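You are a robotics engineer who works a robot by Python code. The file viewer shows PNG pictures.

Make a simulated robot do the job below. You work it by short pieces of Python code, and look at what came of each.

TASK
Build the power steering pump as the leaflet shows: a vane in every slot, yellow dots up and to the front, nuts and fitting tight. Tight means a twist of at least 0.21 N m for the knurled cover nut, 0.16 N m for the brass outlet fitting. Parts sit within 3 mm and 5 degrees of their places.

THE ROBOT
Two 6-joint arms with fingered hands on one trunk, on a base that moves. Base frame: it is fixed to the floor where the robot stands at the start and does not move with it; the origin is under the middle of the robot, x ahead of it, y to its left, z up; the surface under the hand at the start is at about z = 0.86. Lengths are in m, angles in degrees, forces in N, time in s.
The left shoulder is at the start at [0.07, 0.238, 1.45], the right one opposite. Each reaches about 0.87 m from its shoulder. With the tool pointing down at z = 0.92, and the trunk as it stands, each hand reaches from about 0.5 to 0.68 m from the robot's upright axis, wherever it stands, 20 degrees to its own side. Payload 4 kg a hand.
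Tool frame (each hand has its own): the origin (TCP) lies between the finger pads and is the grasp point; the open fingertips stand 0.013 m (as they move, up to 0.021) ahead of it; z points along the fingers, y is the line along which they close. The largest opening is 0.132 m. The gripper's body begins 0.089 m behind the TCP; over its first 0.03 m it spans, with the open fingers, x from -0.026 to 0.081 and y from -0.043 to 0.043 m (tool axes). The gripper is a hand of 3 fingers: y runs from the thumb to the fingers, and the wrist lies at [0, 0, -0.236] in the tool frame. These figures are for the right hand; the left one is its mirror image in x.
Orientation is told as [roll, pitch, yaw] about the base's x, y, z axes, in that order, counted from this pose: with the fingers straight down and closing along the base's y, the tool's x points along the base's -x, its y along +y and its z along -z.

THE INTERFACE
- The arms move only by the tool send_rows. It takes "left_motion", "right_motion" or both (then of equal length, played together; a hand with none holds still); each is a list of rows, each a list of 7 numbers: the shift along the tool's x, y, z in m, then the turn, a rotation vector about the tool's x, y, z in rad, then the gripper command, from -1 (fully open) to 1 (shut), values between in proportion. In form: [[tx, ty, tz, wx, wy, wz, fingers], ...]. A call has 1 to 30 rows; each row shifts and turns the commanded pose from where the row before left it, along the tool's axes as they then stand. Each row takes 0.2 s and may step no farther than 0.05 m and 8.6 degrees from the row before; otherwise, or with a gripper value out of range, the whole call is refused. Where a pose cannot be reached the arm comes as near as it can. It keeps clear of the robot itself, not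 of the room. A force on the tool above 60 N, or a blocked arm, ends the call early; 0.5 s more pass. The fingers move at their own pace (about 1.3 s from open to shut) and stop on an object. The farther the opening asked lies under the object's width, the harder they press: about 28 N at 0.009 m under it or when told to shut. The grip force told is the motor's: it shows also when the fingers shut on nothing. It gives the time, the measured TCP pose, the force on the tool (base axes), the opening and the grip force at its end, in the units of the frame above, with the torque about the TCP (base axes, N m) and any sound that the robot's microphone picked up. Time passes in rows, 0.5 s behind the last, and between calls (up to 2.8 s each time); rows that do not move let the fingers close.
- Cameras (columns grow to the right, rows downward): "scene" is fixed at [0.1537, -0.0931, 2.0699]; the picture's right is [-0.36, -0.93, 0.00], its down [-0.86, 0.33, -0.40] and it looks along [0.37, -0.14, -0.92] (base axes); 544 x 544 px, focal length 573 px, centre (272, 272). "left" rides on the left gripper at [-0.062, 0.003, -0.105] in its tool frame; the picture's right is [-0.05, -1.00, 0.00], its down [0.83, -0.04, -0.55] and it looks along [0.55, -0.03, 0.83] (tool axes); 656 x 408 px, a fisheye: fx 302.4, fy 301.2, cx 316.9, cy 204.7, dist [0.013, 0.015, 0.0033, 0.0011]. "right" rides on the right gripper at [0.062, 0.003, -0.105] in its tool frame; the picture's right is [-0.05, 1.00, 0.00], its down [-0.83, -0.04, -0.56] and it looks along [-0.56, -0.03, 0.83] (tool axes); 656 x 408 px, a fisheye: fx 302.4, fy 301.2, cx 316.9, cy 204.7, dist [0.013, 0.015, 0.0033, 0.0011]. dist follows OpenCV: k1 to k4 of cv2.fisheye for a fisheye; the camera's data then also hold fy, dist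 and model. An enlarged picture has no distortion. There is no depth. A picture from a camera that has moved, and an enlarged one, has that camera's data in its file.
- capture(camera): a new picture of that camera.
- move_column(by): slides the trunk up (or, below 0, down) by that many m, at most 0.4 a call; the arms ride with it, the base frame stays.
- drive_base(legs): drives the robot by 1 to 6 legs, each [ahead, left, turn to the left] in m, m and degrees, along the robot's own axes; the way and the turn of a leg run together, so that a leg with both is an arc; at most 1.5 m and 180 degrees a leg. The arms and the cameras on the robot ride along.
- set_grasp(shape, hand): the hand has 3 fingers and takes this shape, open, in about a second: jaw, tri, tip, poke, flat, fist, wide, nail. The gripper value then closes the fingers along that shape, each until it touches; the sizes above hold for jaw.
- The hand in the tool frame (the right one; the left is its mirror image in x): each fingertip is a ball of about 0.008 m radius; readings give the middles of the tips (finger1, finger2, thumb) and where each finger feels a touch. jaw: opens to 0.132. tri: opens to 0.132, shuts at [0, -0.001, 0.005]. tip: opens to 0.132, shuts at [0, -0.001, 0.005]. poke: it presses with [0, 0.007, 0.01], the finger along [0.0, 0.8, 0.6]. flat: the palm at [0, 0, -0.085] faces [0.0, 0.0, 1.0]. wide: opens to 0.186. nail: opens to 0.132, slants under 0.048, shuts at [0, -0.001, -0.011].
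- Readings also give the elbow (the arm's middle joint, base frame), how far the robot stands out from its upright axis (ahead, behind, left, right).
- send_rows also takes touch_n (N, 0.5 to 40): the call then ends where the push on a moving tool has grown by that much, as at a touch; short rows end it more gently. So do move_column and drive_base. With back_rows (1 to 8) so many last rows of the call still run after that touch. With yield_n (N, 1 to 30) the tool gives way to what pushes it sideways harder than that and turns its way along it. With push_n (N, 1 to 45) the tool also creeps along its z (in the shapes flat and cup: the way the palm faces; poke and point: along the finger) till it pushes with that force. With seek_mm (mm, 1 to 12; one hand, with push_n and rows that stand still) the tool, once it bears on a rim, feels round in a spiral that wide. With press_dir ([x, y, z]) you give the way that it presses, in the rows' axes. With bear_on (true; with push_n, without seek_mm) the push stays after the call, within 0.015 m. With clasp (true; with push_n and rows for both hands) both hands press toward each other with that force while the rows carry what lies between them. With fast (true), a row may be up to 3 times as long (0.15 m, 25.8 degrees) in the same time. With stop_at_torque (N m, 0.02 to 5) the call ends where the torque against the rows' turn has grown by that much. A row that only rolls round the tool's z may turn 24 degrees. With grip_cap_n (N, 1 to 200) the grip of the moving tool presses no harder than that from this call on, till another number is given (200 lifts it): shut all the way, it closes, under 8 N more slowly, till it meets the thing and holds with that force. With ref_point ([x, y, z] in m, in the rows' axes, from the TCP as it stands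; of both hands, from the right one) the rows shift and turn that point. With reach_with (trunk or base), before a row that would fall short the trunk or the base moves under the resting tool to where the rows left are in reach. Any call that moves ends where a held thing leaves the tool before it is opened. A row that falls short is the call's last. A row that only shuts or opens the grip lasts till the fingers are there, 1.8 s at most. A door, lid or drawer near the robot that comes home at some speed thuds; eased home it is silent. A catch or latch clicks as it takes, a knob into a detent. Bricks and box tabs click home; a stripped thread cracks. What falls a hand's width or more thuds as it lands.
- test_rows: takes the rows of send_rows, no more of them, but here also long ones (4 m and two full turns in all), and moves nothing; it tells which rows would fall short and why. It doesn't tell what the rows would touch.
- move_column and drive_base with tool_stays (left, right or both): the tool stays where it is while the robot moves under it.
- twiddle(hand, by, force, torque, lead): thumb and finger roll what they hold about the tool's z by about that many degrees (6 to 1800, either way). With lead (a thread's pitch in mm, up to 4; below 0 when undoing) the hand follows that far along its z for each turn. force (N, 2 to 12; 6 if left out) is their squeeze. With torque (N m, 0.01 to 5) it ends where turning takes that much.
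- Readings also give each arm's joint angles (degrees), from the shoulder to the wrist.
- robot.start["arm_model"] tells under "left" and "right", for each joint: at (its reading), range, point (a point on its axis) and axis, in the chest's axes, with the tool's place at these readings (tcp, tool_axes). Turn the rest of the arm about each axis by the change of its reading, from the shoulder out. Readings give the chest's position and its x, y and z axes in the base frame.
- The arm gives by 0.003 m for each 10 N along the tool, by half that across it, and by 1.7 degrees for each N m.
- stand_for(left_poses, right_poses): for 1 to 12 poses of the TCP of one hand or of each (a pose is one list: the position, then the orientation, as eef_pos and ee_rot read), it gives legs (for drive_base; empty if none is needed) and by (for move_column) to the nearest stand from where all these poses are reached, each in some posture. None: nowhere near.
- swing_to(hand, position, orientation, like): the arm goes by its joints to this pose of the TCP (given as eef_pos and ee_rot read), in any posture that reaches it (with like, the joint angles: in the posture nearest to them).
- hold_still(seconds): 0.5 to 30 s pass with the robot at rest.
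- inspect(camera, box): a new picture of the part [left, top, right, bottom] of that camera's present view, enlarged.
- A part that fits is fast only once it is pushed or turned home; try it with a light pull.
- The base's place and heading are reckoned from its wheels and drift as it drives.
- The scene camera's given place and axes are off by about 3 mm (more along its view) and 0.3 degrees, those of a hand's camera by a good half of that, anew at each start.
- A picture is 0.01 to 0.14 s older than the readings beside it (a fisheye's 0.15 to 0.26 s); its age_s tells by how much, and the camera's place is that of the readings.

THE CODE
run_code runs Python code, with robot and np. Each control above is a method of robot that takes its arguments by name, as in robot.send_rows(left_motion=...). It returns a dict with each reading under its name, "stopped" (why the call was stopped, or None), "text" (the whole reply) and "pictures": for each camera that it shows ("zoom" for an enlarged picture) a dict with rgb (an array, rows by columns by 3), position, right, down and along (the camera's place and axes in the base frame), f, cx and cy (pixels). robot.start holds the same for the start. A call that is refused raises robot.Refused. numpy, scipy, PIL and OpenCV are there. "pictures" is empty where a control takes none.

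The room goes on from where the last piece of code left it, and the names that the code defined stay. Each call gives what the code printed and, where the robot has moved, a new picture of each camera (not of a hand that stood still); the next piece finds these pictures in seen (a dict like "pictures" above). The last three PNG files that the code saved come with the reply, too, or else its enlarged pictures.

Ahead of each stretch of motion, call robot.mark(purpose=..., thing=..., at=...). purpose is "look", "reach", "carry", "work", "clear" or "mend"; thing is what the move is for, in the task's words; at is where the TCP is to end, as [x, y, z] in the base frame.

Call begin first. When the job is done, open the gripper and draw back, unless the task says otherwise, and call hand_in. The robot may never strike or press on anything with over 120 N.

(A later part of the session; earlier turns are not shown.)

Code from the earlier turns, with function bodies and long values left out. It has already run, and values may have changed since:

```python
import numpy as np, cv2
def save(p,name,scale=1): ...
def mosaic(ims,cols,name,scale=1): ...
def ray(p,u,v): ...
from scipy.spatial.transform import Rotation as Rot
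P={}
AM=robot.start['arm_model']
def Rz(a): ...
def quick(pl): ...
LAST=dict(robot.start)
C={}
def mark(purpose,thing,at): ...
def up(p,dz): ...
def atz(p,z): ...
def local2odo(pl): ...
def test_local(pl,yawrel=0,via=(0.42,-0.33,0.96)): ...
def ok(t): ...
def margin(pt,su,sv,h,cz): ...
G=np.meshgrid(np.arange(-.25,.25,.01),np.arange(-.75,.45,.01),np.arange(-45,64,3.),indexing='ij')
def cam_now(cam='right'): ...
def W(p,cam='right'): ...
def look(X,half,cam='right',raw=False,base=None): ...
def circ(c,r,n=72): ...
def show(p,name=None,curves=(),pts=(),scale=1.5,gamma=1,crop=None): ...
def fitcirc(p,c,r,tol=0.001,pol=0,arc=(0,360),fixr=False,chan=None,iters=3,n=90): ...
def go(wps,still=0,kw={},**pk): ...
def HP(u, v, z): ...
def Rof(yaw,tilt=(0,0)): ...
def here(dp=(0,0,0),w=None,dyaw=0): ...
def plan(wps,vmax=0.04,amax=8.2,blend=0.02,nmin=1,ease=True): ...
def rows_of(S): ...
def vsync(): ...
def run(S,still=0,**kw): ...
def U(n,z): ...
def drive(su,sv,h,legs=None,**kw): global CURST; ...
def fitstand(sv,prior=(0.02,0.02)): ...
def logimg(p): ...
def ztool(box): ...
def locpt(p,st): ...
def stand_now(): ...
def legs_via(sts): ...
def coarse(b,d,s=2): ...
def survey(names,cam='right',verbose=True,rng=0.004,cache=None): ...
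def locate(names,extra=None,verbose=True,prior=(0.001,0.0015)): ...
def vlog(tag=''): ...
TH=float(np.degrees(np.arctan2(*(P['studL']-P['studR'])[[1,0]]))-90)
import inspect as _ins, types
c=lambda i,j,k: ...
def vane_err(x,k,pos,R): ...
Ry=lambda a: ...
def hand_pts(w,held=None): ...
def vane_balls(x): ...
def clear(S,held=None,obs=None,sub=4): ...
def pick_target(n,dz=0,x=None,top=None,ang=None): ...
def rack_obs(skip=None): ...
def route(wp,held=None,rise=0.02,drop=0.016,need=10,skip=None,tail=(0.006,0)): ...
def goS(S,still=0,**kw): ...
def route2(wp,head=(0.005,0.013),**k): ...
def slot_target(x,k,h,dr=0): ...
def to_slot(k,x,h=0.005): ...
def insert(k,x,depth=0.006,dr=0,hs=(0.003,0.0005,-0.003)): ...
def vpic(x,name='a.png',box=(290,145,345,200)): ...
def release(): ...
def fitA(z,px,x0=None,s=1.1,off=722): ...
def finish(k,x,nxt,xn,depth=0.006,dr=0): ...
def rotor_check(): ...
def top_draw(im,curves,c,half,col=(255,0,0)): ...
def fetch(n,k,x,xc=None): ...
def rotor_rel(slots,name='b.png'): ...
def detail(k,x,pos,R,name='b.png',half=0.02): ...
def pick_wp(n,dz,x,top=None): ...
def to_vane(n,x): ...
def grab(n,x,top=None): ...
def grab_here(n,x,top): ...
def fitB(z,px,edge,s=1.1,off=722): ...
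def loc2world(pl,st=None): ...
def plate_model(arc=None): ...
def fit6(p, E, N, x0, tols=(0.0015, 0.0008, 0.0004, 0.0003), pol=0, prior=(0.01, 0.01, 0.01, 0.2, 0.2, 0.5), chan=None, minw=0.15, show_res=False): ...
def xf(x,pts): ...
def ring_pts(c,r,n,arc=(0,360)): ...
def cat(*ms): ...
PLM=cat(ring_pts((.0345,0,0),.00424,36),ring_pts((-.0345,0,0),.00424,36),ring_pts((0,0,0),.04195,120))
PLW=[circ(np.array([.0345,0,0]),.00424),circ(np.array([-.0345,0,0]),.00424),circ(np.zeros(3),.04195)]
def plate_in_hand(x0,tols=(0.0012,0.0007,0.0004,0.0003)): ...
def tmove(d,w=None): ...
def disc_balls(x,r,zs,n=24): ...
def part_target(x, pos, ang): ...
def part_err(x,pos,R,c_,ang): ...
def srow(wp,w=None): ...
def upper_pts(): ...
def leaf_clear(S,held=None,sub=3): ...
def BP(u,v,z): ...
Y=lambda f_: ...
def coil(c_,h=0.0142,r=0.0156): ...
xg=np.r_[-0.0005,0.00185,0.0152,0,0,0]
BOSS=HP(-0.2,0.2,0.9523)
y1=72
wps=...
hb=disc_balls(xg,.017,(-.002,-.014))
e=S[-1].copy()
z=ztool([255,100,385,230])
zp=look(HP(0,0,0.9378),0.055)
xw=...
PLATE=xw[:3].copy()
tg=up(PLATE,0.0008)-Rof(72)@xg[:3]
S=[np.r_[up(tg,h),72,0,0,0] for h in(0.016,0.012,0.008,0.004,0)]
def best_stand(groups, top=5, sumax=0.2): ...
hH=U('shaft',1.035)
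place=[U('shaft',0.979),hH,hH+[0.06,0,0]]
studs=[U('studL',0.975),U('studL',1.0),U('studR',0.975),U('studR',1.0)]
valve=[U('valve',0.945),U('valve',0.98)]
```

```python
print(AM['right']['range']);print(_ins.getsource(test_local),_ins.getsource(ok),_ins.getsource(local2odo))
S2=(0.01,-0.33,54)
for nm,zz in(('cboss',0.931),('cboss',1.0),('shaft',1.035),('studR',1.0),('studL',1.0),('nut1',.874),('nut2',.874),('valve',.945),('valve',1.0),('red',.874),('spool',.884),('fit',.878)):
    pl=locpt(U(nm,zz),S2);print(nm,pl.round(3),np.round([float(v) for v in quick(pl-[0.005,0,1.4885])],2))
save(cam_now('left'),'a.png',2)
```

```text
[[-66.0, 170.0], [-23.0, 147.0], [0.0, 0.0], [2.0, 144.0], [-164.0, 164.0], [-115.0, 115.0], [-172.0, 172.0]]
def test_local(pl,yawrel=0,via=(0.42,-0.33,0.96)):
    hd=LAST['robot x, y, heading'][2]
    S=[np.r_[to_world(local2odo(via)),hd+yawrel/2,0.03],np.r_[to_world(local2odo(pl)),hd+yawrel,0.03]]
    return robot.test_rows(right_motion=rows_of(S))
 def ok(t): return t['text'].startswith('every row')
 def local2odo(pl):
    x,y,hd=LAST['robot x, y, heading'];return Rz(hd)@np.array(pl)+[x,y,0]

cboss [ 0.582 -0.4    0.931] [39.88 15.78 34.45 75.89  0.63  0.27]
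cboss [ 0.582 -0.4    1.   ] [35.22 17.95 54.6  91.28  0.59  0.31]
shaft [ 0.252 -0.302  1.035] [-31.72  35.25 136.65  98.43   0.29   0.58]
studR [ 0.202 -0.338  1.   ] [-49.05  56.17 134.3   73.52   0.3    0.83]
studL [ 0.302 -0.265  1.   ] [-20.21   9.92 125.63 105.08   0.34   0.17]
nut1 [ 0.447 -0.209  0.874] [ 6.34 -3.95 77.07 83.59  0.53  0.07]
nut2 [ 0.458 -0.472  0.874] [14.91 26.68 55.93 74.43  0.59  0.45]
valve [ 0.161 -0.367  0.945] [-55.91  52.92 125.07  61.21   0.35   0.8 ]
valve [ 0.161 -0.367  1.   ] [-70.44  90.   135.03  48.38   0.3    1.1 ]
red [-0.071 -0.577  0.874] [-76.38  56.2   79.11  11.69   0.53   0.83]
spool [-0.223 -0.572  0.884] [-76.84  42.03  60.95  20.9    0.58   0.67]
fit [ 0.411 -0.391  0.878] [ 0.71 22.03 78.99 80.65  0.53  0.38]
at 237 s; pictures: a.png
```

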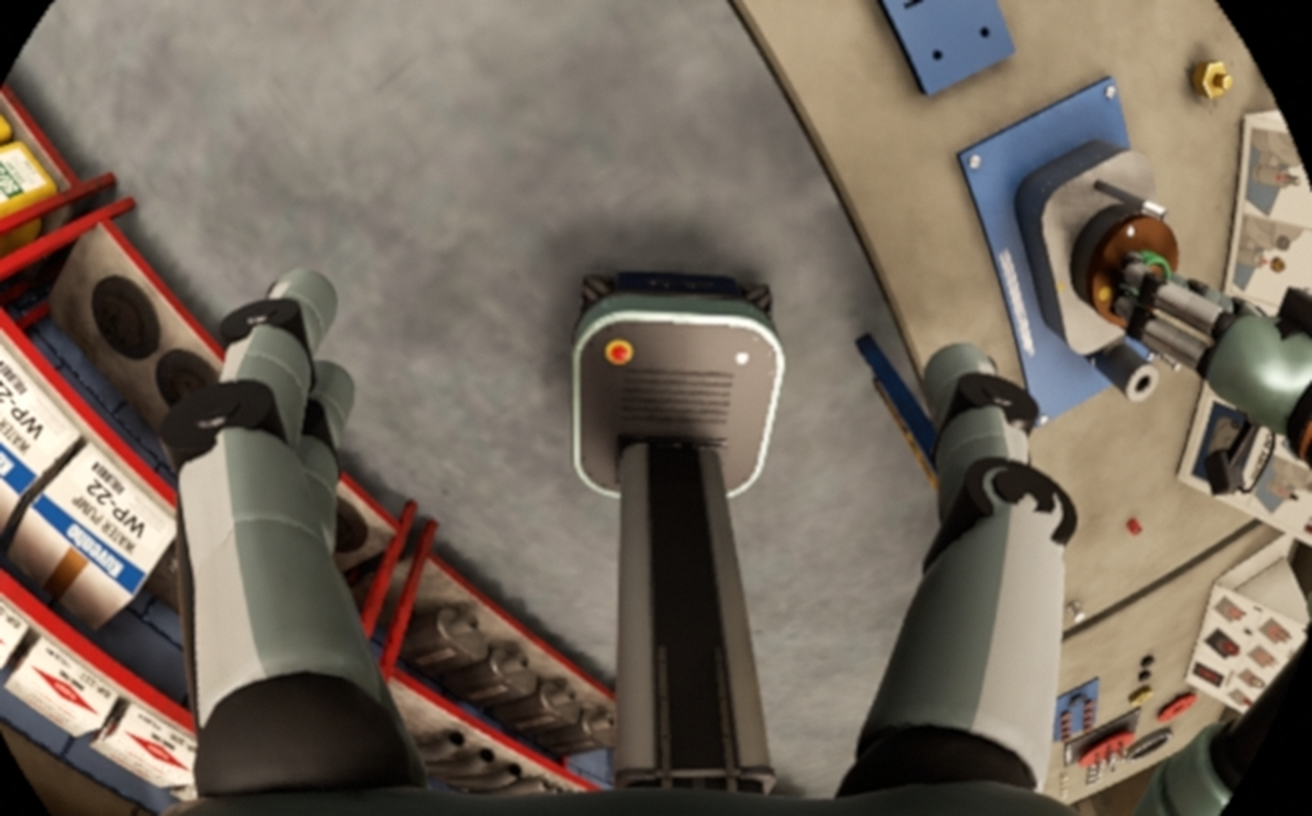

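```python
mark('clear','green spring',atz(C['p'],1.005));r=run([here(w=0.042)])
go([(atz(C['p'],1.005),C['yaw']+14,0.046,(0,0))])
ims=[show(look(HP(0,0,0.945),0.035,'left'),scale=1.2,gamma=.7)]
mark('reach','cover',BP(0.56,0.024,1.005))
drive(0,0,0,legs=legs_via([S2]))
ims.append(show(look(HP(0,0,0.945),0.05,'scene'),scale=1.4));mosaic(ims,2,'a.png')
b=cam_now();pw=W(b);show(pw,'b.png',pts=[P[k] for k in('ch1','ch2','cboss','valve','bNL','bFL','nut1','nut2','fit','studR','studL','hdot','rhA','rhB')],scale=2)
```

```text
t 238.2 stop: None | pos [0.4658, -0.2229, 0.9558] rot [0.0, -0.1, 69.6] F [-0.7, -0.3, -1.1] T [-0.04, 0.03, -0.01] w 0.041 gf 0.1 q [39.3, 0.2, 0.0, 44.1, 0.2, -83.2, -94.9]
    right joints allow a turn about the tool's z of: [260.0, -70.0]
    meanF [-0.27, 0.11, 0.2]
   world [ 0.4636 -0.2048  0.9558] yaw 72.02 tilt [ 0.1  -0.03] | meas-cmd mm [ 1.98 -1.32  1.69] dyaw 0.02 dtilt [-0.02 -0.12]
t 239.2 stop: None | pos [0.4637, -0.2236, 1.0059] rot [0.2, 0.3, 83.5] F [-0.3, -0.1, 0.5] T [-0.01, 0.0, -0.01] w 0.0451 gf 0.0 q [37.9, 0.2, 0.0, 55.9, 0.2, -94.0, -108.9]
    right joints allow a turn about the tool's z of: [280.0, -60.0]
   world [ 0.4615 -0.2056  1.0059] yaw 85.92 tilt [-0.28  0.22] | meas-cmd mm [-0.09 -2.11  0.9 ] dyaw -0.08 dtilt [-0.28  0.22]
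leg [[0.3573, 0.0649, 0.24]]
t 242.0 stop: None | pos [0.5595, 0.1298, 1.0078] rot [0.2, 0.2, 83.4] F [0.0, -0.4, -0.4] T [-0.03, 0.03, -0.03] w 0.0451 gf 0.1 q [37.7, 0.3, 0.0, 56.2, 0.3, -94.1, -108.8]
[0.0839, -0.3168, 64.8]
t 242.5 stop: None | pos [0.56, 0.1324, 1.0062] rot [0.2, 0.3, 83.4] F [0.6, 0.3, 1.0] T [-0.02, 0.01, 0.0] w 0.0451 gf 0.1 q [37.8, 0.3, 0.0, 56.2, 0.3, -94.1, -108.8]
   tips [[0.0122, 0.0319, 0.0051], [-0.0128, 0.0309, 0.0046], [0.0004, -0.0327, 0.0041]]
   world [0.5427 0.1542 1.0062] yaw 85.82 tilt [-0.28  0.22] | meas-cmd mm [ 81.1  357.64   1.2 ] dyaw -0.18 dtilt [-0.28  0.22]
at 243 s; pictures: scene, right, left, a.png, b.png
```

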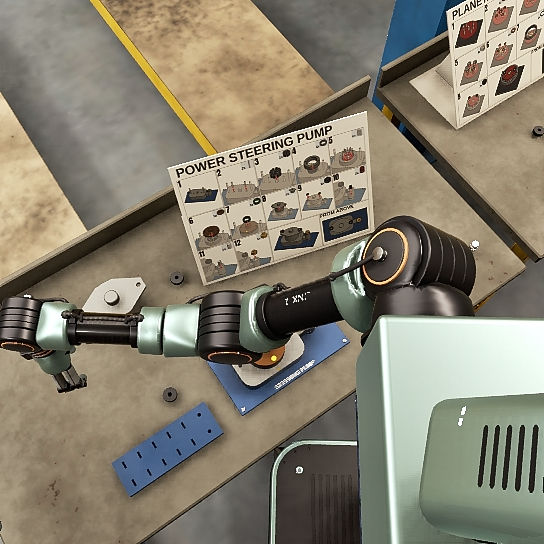

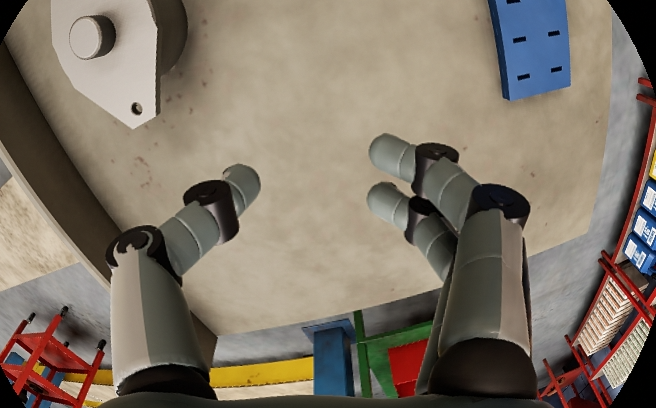

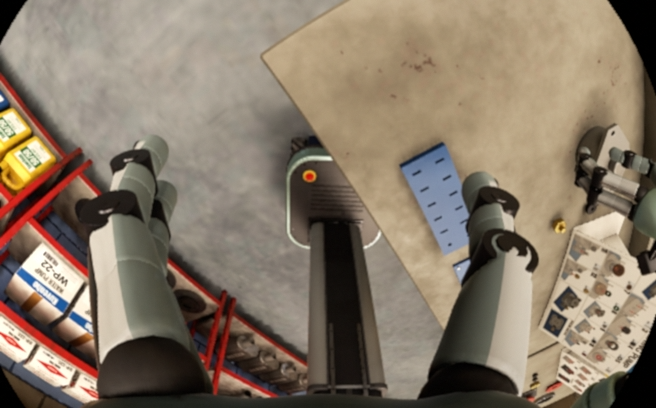

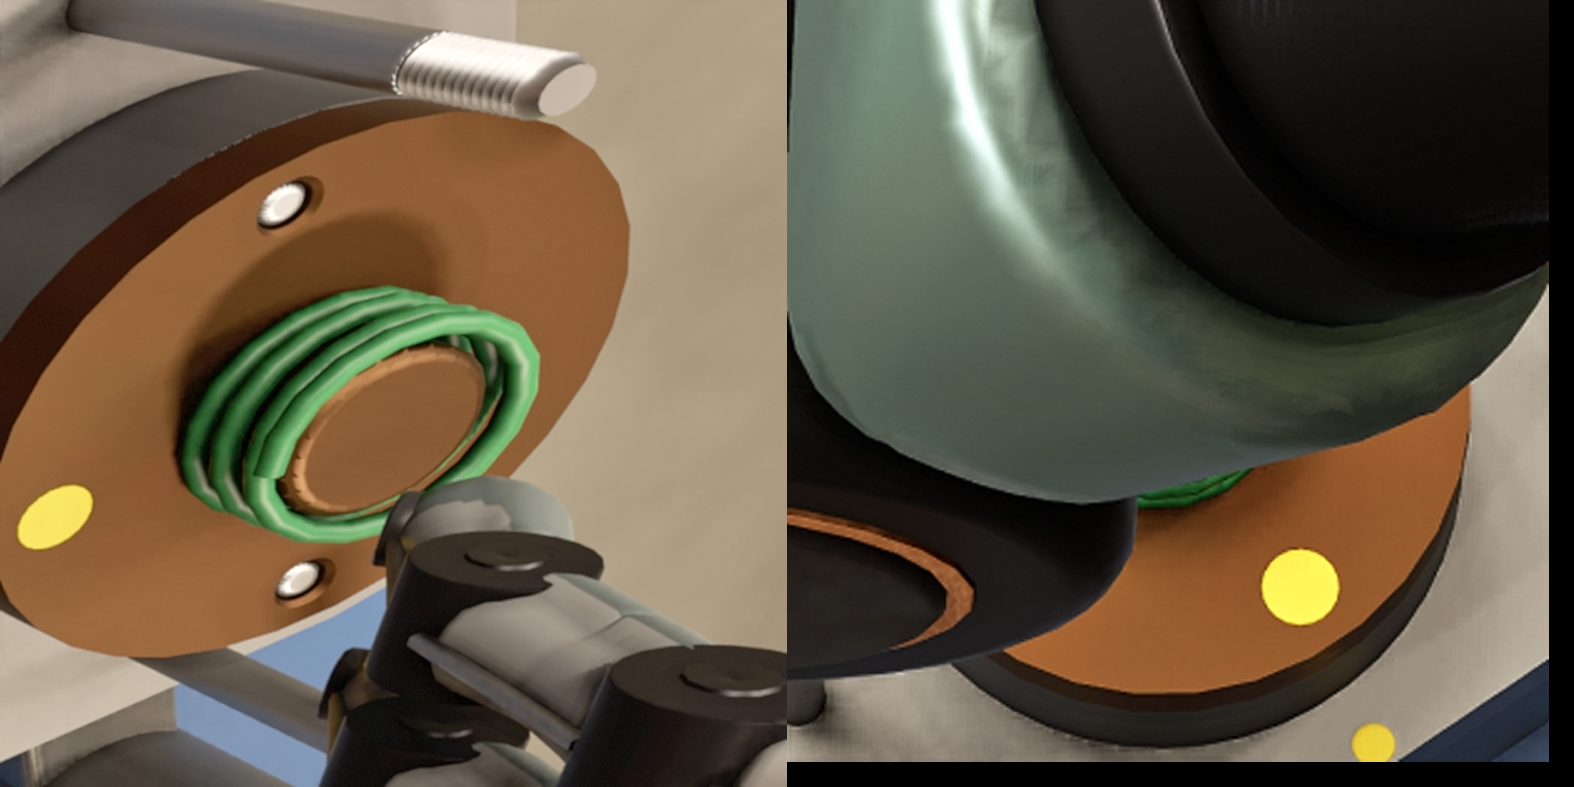

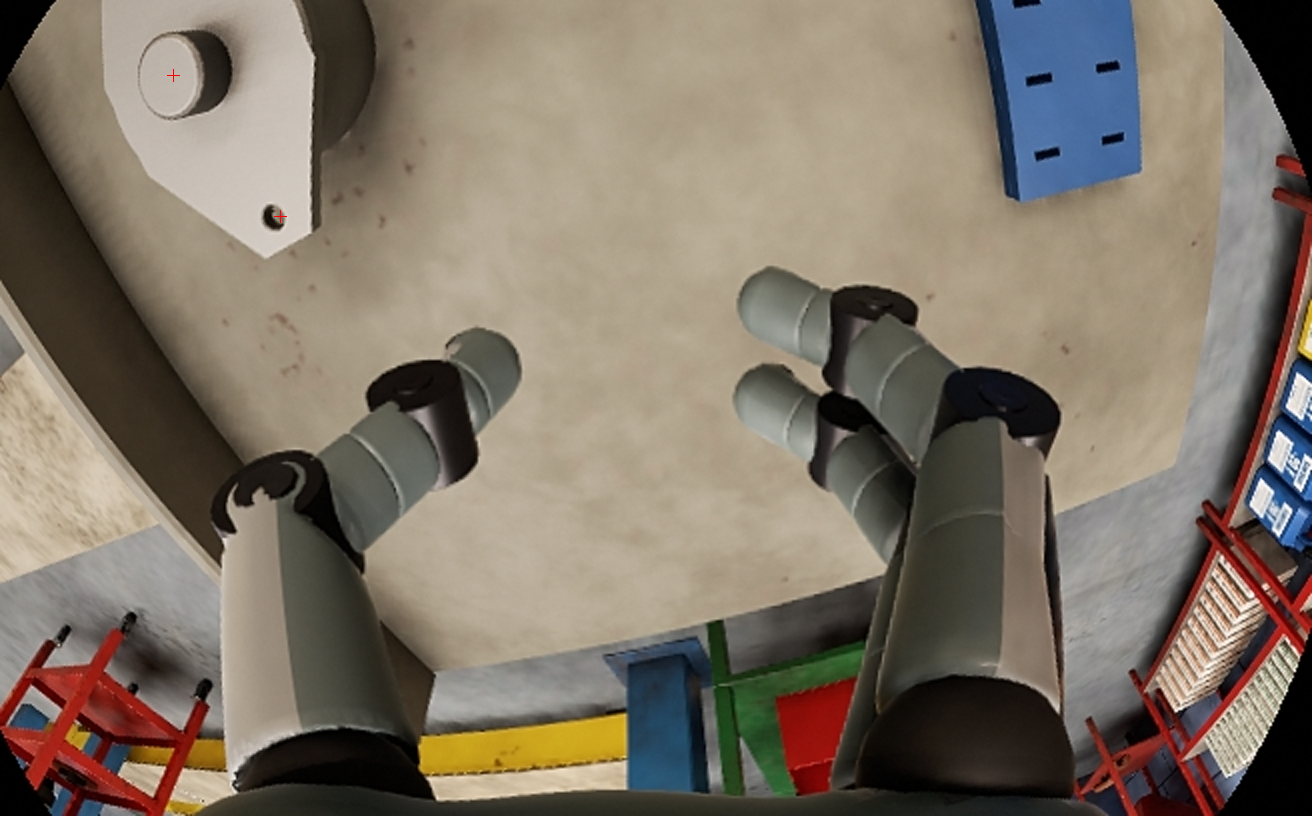

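```python
for n in('V4','V5','W4','W5'): P['s'+n]=atz(P[n],0.871)
coarse(b,{'ch1':(273.5,216.5),'cboss':(170,75),'sV4':(1039.5,79),'sV5':(1047,154),'sW4':(1108,66.5),'sW5':(1113,139)})
print(stand_now())
z1=look(P['ch1'],0.02);z2=look(atz(P['cboss'],0.9),0.075)
print(fitcirc(logimg(z1),P['ch1'],0.0055,tol=0.0012),fitcirc(logimg(z2),P['cboss'],0.0135,tol=0.0012))
cs=[circ(P['cboss'],0.0135),circ(atz(P['cboss'],0.9153),0.015),circ(atz(P['cboss'],0.859),0.05),circ(P['ch1'],0.0055),circ(atz(P['ch1'],0.9083),0.0045)]
mosaic([show(z1,curves=cs[3:],scale=1.3,gamma=.7),show(z2,curves=cs,scale=1.3,gamma=.7)],2,'a.png')
```

```text
stand ['ch1', 'cboss', 'sV4', 'sV5', 'sW4', 'sW5'] [-2.71 16.64 -0.    0.02  0.01 49.28] DP [-0.   -0.55  0.82  0.12 -0.45 -0.32] res [2.2 0.5 1.2 0.1 0.3 0.5 0.5 0.8 0.7 0.7 0.8 0.4]
(np.float64(0.012146883256491076), np.float64(-0.32940501219242974), np.float64(54.36556815629605))
(array([0.6656, 0.1239, 0.9153]), np.float64(0.004663225341558368), 5.70081346403439e-05, 0.8333333333333334) (array([0.6792, 0.0637, 0.9329]), np.float64(0.01453375915268875), 0.00010312603629801693, 0.6)
at 243 s; pictures: a.png
```

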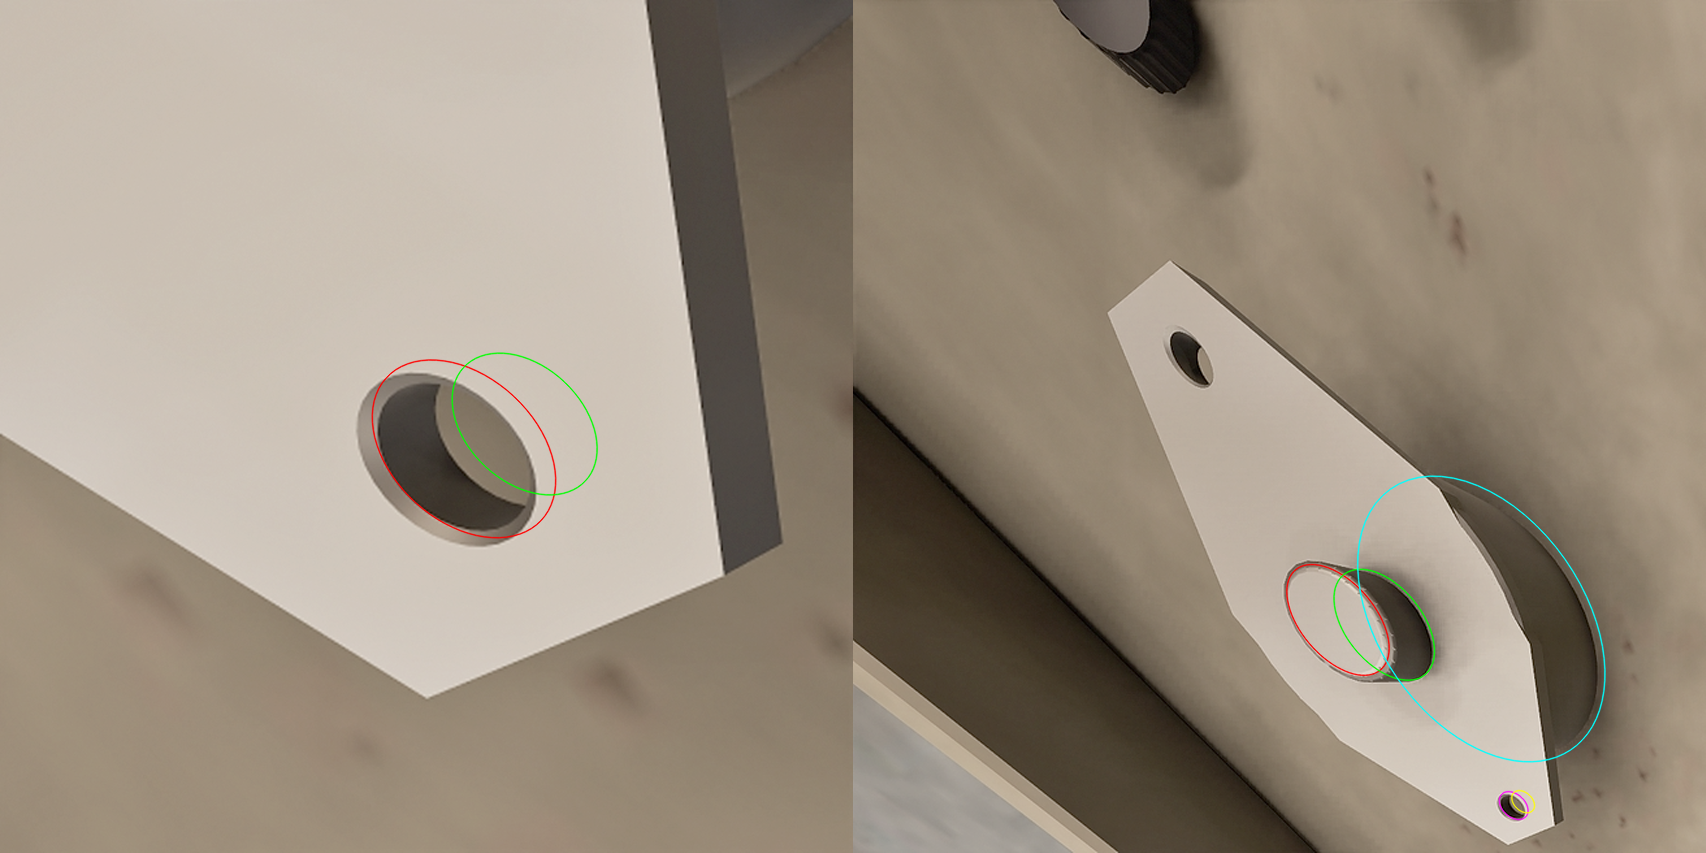

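```python
CVA=102.8;CVC=np.array([0.6792,0.0635,0.9153]);GC=np.array([-0.0006,0.0021,0.018])
tg=CVC-Rof(CVA)@GC
wps=[(atz(tg,0.965),CVA,0.046,(0,0)),(tg,)]
S=plan(wps,blend=0.03);print(leaf_clear(S),S.round(3))
mark('reach','cover',tg);goS(S,still=2)
CVM=cat(ring_pts((.062,0,0),.0054,40),ring_pts((-.062,0,0),.0054,40))
CVW=[circ(np.array([.062,0,0]),.0054),circ(np.array([-.062,0,0]),.0054),circ(np.zeros(3),.015),circ(np.array([0,0,-0.0176]),.0135)]
z=ztool([170,0,470,300]);show(z,'a.png',curves=[xf(np.r_[GC,0,0,0],c_) for c_ in CVW],scale=1.8)
```

```text
124.9 [[  0.56    0.142   1.001  88.466   0.046  -0.247   0.19 ]
 [  0.592   0.121   0.991  92.204   0.046  -0.182   0.141]
 [  0.623   0.101   0.982  95.941   0.046  -0.118   0.091]
 [  0.655   0.08    0.973  99.679   0.046  -0.054   0.041]
 [  0.681   0.064   0.953 102.757   0.046  -0.001   0.001]
 [  0.681   0.063   0.933 102.8     0.046   0.      0.   ]]
t 245.0 stop: None | pos [0.6956, 0.0351, 0.9345] rot [-0.1, 0.3, 99.8] F [0.3, -0.2, 0.1] T [0.03, 0.02, 0.03] w 0.0453 gf 0.0 q [38.2, 16.4, 0.0, 38.5, 12.8, -78.1, -138.0]
    right joints allow a turn about the tool's z of: [310.0, -30.0]
    meanF [0.02, 0.2, -0.29]
   world [0.681  0.0635 0.9345] yaw 102.62 tilt [-0.27 -0.16] | meas-cmd mm [-0.37  0.17  1.2 ] dyaw -0.18 dtilt [-0.27 -0.16]
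at 245 s; pictures: scene, right, a.png
```

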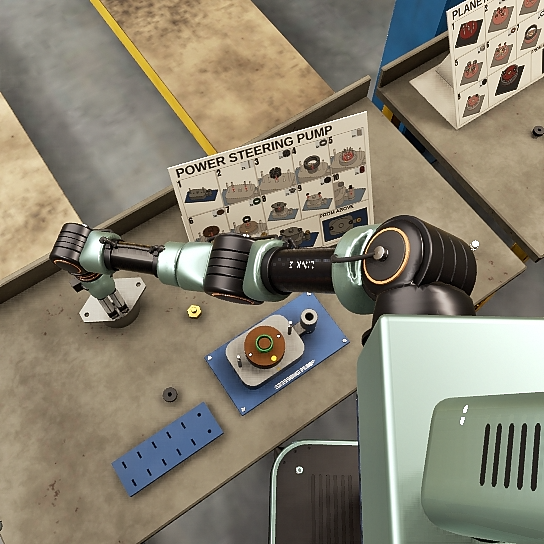

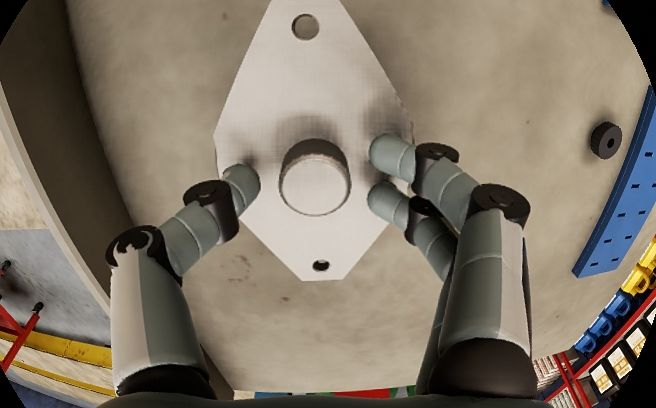

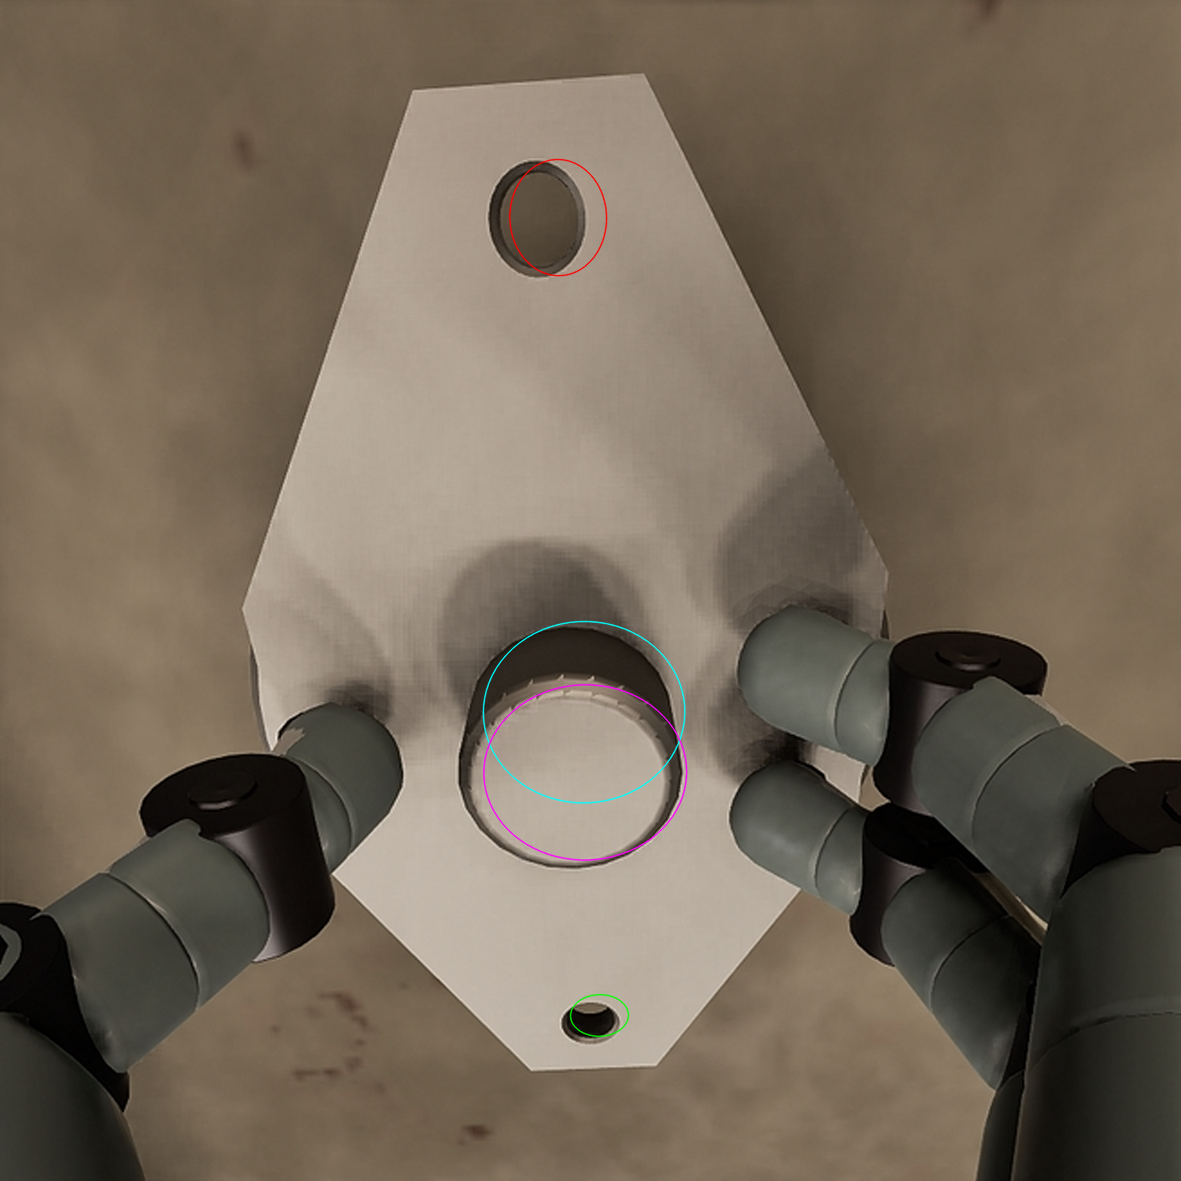

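```python
xc,g=fit6(z,*CVM,np.r_[-0.0008,-0.0001,0.0168,0,0,0],tols=(0.0007,0.0005,0.0003,0.0003),prior=(.01,.01,.01,.003,.003,.05))
Rc=Rot.from_rotvec(xc[3:]).as_matrix()
for q in[(413,90),(644,73),(888,573),(243,609),(531,1071),(657,1066)]:
    o,d=ray(z,q[0]/1.8,q[1]/1.8);X=o+d*((xc[:3]-o)@Rc[:,2])/(d@Rc[:,2]);print(((X-xc[:3])@Rc*1000).round(2))
```

```text
fit6 t [-0.62  0.12 16.74] yaw -0.33 axis [-0.59  0.01] inl 0.69
[ 74.1  -12.04   0.  ]
[74.09 12.06 -0.  ]
[19.84 44.03 -0.  ]
[ 19.9  -44.05   0.  ]
[-73.95 -12.15  -0.  ]
[-73.97  12.09  -0.  ]
at 245 s; pictures: none, as the robot has not moved
```

```python
def seg_pts(a,b,n):
    a=np.array([*a,0])/1000;b=np.array([*b,0])/1000;t=np.linspace(.08,.92,n)[:,None];d=(b-a)/np.linalg.norm(b-a);return a+(b-a)*t,np.tile([d[1],-d[0],0],(n,1))
poly=[(74,-12),(74,12),(20,44),(-20,44),(-74,12),(-74,-12),(-20,-44),(20,-44),(74,-12)]
CVM=cat(ring_pts((.062,0,0),.0054,40),ring_pts((-.062,0,0),.0054,40),*[seg_pts(poly[i],poly[i+1],n) for i,n in((0,12),(1,24),(3,16),(4,12),(5,16),(7,24))])
CVW=CVW[:2]+[np.array([[*q,0] for q in poly])/1000]
def cover_in_hand(x0,tols=(0.0012,0.0007,0.0004,0.0003)):
    z=ztool([170,0,470,300]);x,g=fit6(z,*CVM,x0,tols=tols);return x,z
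xc,z=cover_in_hand(xc,(0.0005,0.0003,0.0003))
d=xc[:3]-np.array([-0.0006,0.0020,0.0146])
mark('reach','cover',tmove(d)[:3])
r=run([tmove(d,0.038),tmove(d,0.0)],still=2,grip_cap_n=28);print(r['right_fingertips'])
xc,z=cover_in_hand(np.r_[-0.0006,0.002,0.0146,xc[3:]])
show(z,'a.png',curves=[xf(xc,c_) for c_ in CVW],scale=1.6)
```

```text
fit6 t [-0.6   0.12 16.38] yaw -0.32 axis [-0.3  -0.11] inl 0.71
t 246.9 stop: None | pos [0.6973, 0.0349, 0.9312] rot [-0.1, 0.2, 99.9] F [1.5, 1.1, 0.5] T [-0.04, 0.02, 0.02] w 0.0226 gf 19.7 q [38.7, 16.4, 0.0, 37.2, 12.8, -77.4, -138.3]
    right_touch: [[0.0091, 0.0138, 0.0048], [-0.0091, 0.0125, 0.0052], [0.0007, -0.0137, 0.0025]]
    right joints allow a turn about the tool's z of: [310.0, -30.0]
    meanF [0.21, 0.48, -0.42]
   world [0.6827 0.0634 0.9312] yaw 102.72 tilt [-0.17 -0.14] | meas-cmd mm [-0.49 -0.36 -0.32] dyaw -0.08 dtilt [-0.17 -0.14]
[[0.012, 0.0178, 0.0046], [-0.0119, 0.0176, 0.0047], [0.0007, -0.0208, 0.0036]]
   fit6 t [ 0.56  1.22 14.8 ] yaw 0.00 axis [-0.32 -0.14] inl 0.68
at 247 s; pictures: scene, right, a.png
```

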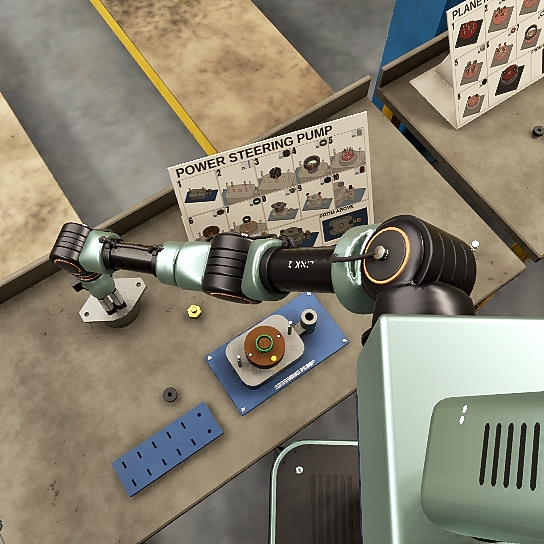

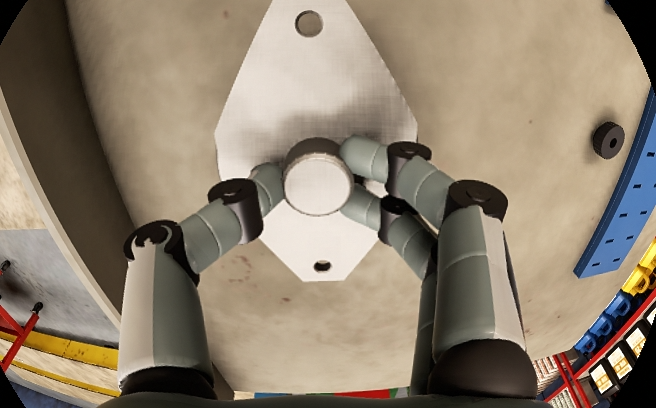

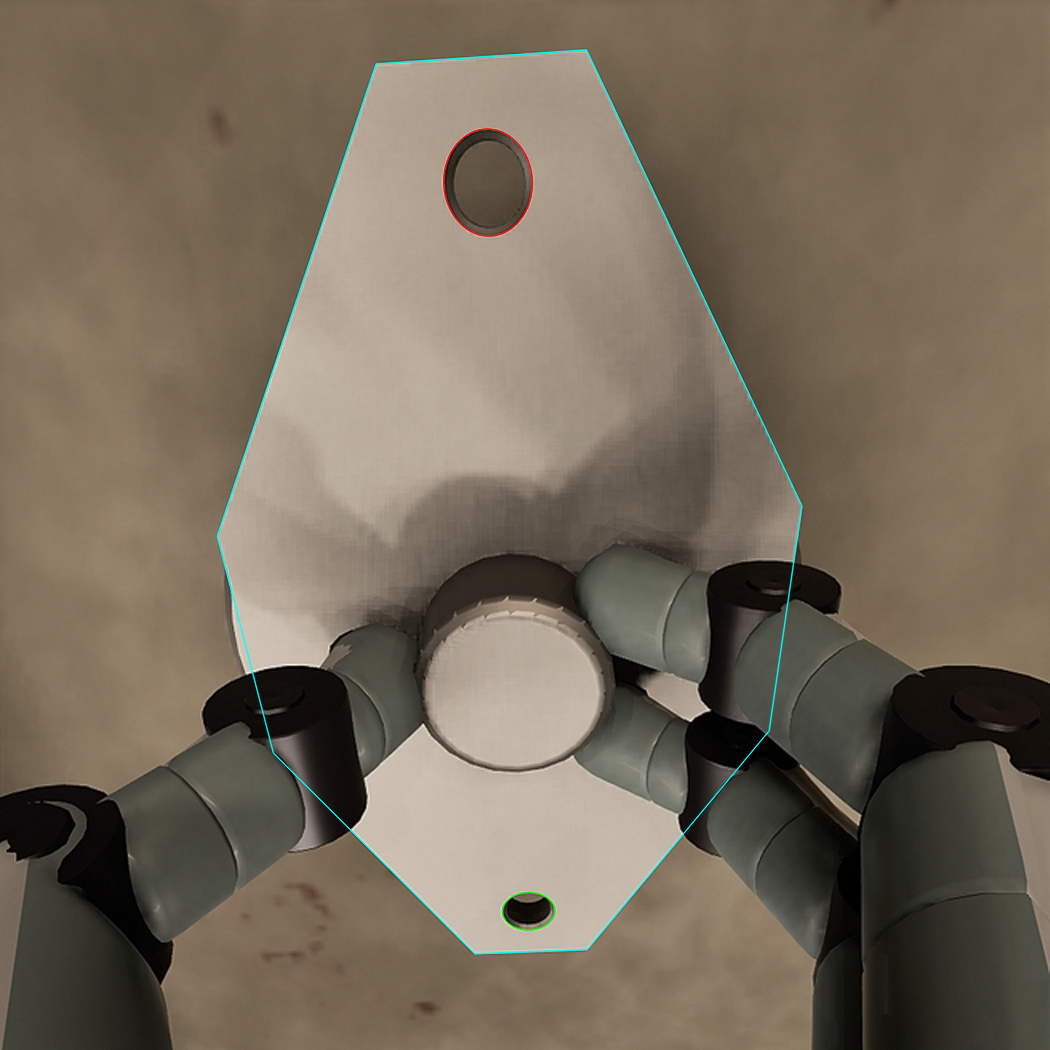

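```python
def cover_balls(x):
    fl=np.array([[*xf(x,[[s_*.072,t_*.010,.005]])[0],.002] for s_ in(1,-1) for t_ in(-1,0,1)]+[[*xf(x,[[s_*.06,t_*.018,.005]])[0],.002] for s_ in(1,-1) for t_ in(-1,0,1)])
    return np.r_[disc_balls(x,.0475,(.02,.035,.045,.0545),n=48),fl]
wp=part_target(xc,HP(0,0,0.9995),TH-90+360);print(wp)
y1=wp[1]
wps=[(up(C['p'],0.045),C['yaw'],None,(0,0)),(HP(150,50,1.025),y1),(HP(75,0,1.038)+atz(wp[0]-HP(0,0,0),0),y1),(atz(wp[0],1.038),y1),wp]
S=plan(wps,blend=0.02,vmax=0.035);S[:,4]=0;hb=cover_balls(xc)
print(len(S),clear(S,hb),clear(S,hb,{'spring':(HP(0,0,0.955),.017),'fit':(P['fit'],.017),'plate':(HP(0,0,0.938),.043)}),leaf_clear(S,hb));print(S.round(3))
t=robot.test_rows(right_motion=rows_of(S));print(t['text'])
```

```text
(array([ 0.462 , -0.2021,  1.0143]), np.float64(103.26104781610684), None, array([-0.3425,  0.0607]))
14 {'studL': 10.2, 'studR': 10.4, 'pinL': 9.8, 'pinR': 9.8, 'valve': 47.4} {'spring': 10.7, 'fit': 39.9, 'plate': 5.4} 59.6
[[  0.683   0.064   0.951 102.8     0.      0.      0.   ]
 [  0.678   0.052   0.979 102.829   0.      0.      0.   ]
 [  0.664   0.023   0.987 102.901   0.      0.      0.   ]
 [  0.65   -0.005   0.995 102.973   0.      0.      0.   ]
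 [  0.636  -0.034   1.002 103.046   0.      0.      0.   ]
 [  0.623  -0.063   1.01  103.118   0.      0.      0.   ]
 [  0.609  -0.092   1.018 103.19    0.      0.      0.   ]
 [  0.594  -0.12    1.025 103.251   0.      0.      0.   ]
 [  0.573  -0.144   1.03  103.261   0.      0.      0.   ]
 [  0.551  -0.168   1.035 103.261   0.      0.      0.   ]
 [  0.524  -0.187   1.038 103.261   0.      0.      0.   ]
 [  0.492  -0.195   1.038 103.261   0.      0.      0.   ]
 [  0.463  -0.202   1.031 103.261   0.     -0.107   0.019]
 [  0.462  -0.202   1.014 103.261   0.     -0.342   0.061]]
every row is in reach
right fingertips at the last pose, as now bent (base frame): [[0.448, -0.235, 1.009], [0.445, -0.211, 1.009], [0.483, -0.216, 1.011]]
at 247 s; pictures: scene
```

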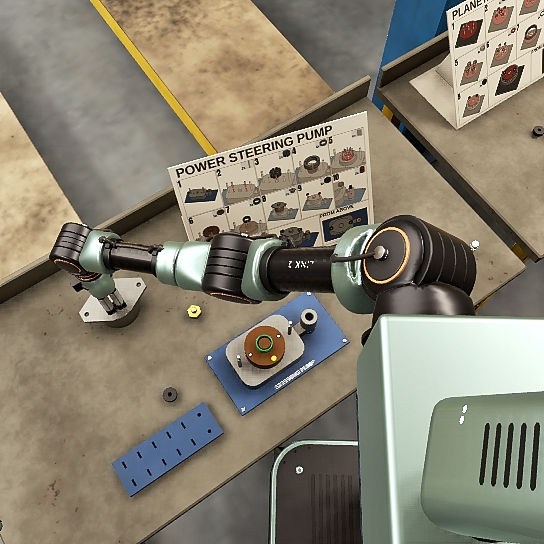

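```python
e=S[-1].copy();S2_=np.r_[S[:-2],[S[-3]*0.3+e*0.7],[e],[e],[e]];S2_[-4,2]=1.038;S2_[-3,2]=1.030;S2_[-2,2]=1.020
mark('carry','cover',e[:3]);goS(S2_,still=2);print(LAST['right_fingertips'])
xc,z=cover_in_hand(xc,(0.002,0.0012,0.0007,0.0004,0.0003))
show(z,'a.png',curves=[xf(xc,c_) for c_ in CVW],scale=1.6)
b=cam_now();pw=W(b);show(pw,'b.png',pts=[P[k] for k in('valve','bNL','bFL','bNR','bFR','nut1','nut2','fit','studR','studL','hdot','rhA','rhB')],scale=2)
```

```text
t 251.3 stop: None | pos [0.4643, -0.2204, 1.0137] rot [0.2, 0.2, 100.4] F [-0.7, 0.4, -2.5] T [0.0, 0.0, -0.02] w 0.0217 gf 27.7 q [-32.2, 31.2, 0.0, 133.8, 26.2, -96.9, -104.4]
    right_touch: [[0.0086, 0.0138, 0.006], [-0.0093, 0.0129, 0.0053], [0.0011, -0.0127, 0.0031]]
    right joints allow a turn about the tool's z of: [270.0, -60.0]
    meanF [-0.33, 0.0, -3.33]
   world [ 0.4626 -0.203   1.0137] yaw 103.22 tilt [-0.24  0.15] | meas-cmd mm [ 0.57 -0.91 -0.59] dyaw -0.04 dtilt [0.1  0.09]
[[0.0123, 0.0187, 0.0048], [-0.0119, 0.0176, 0.0047], [0.0004, -0.0179, 0.0028]]
   fit6 t [ 0.74  1.53 15.29] yaw 1.97 axis [-1.45 -1.69] inl 0.51
at 251 s; pictures: scene, right, a.png, b.png
```

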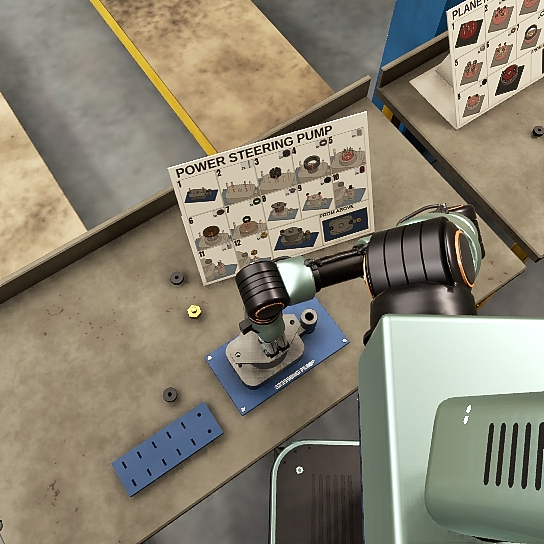

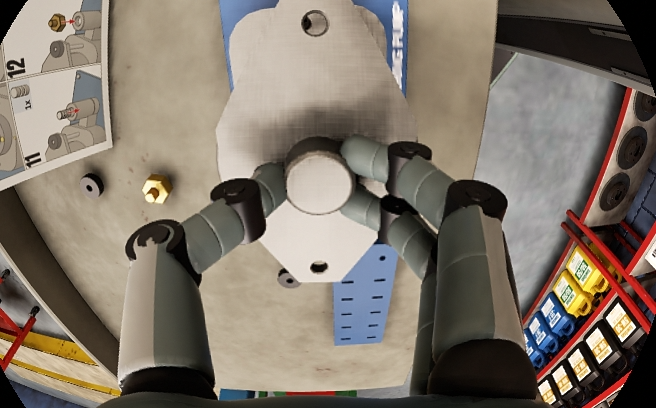

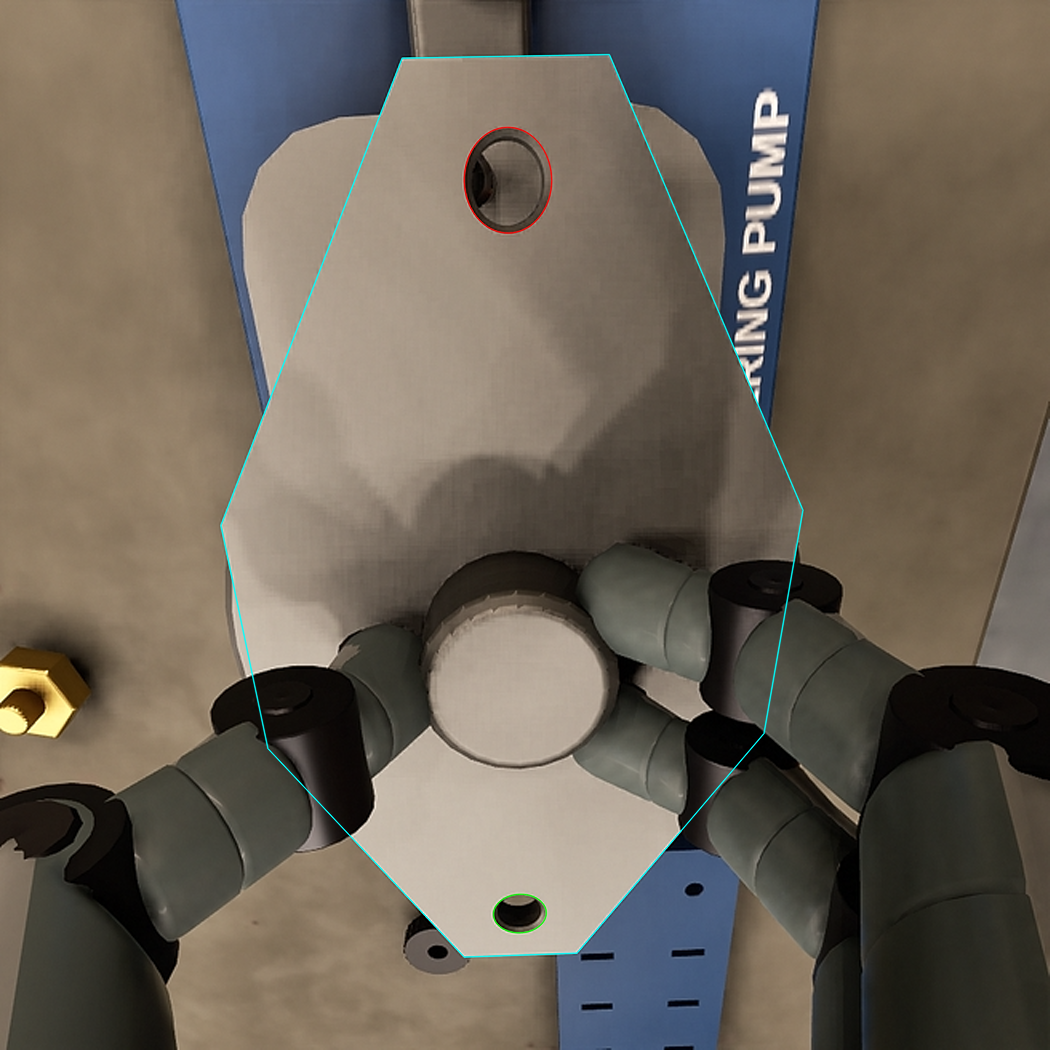

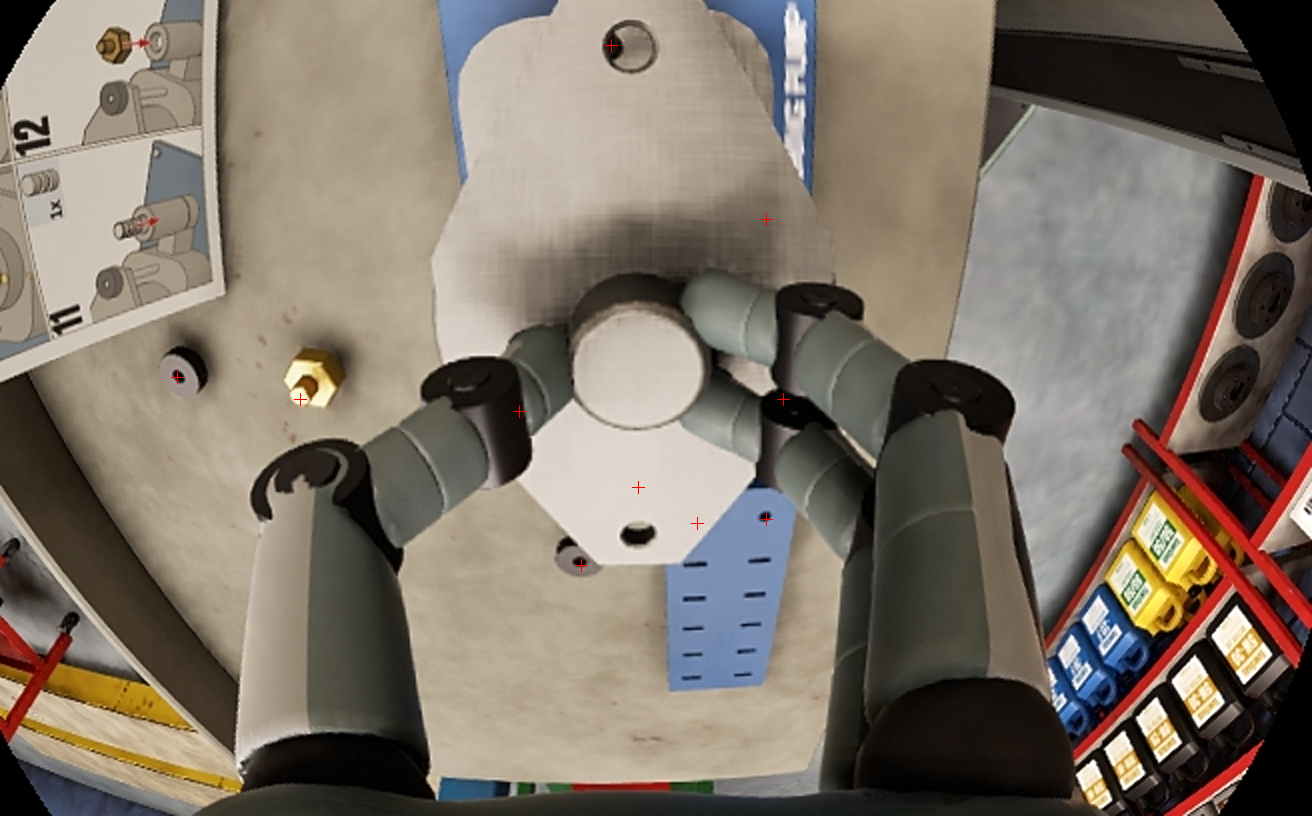

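```python
sv=survey(['nut1','nut2','rhB'],rng=0.004);fitstand(sv,prior=(0.003,0.003))
pos,R=vsync()
xc,z=cover_in_hand(xc,(0.0005,0.0003,0.0003))
part_err(xc,pos,R,HP(0,0,0.963),TH-90)
zs=look(HP(0,20,0.98),0.08,'scene')
Rw=R@Rot.from_rotvec(xc[3:]).as_matrix();xw0=np.r_[R@xc[:3]+pos,Rot.from_matrix(Rw).as_rotvec()]
show(zs,'a.png',curves=[xf(xw0,c_) for c_ in CVW]+[circ(P['studL'],.003),circ(P['hdot'],.003)],scale=2.2)
zh=look(P['studR'],0.016);show(zh,'b.png',curves=[circ(P['studR'],.003),circ(up(P['studR'],-.001),.004)],scale=1.2,gamma=.6)
```

```text
nut1 off [ 1.09 -2.49] dims [8.52 8.61] ang 5.1 
   nut2 off [-0.68 -0.74] dims [8.58 8.63] ang -39.6 
   rhB off [ 1.67 -1.7 ] dims [7.   7.47] ang 53.6 
stand ['nut1', 'nut2', 'rhB'] [-3.64 16.47 -0.    0.02  0.01 47.87] DP [ 0.03  0.35 -0.53 -0.66 -0.27 -0.  ] res [0.5 1.2 0.4 0.4 0.1 0.3]
   vision tool [ 0.4588 -0.2018  1.0132] [  0.31   0.3  103.25] vis-cmd mm [-2.79  1.44 -0.53]
   fit6 t [ 0.74  1.53 15.27] yaw 1.98 axis [-1.47 -1.69] inl 0.52
   part at (u,v,z) mm [-3.38  0.88 34.91] lean [1.38 1.17] ang err -2.00
at 251 s; pictures: a.png, b.png
```

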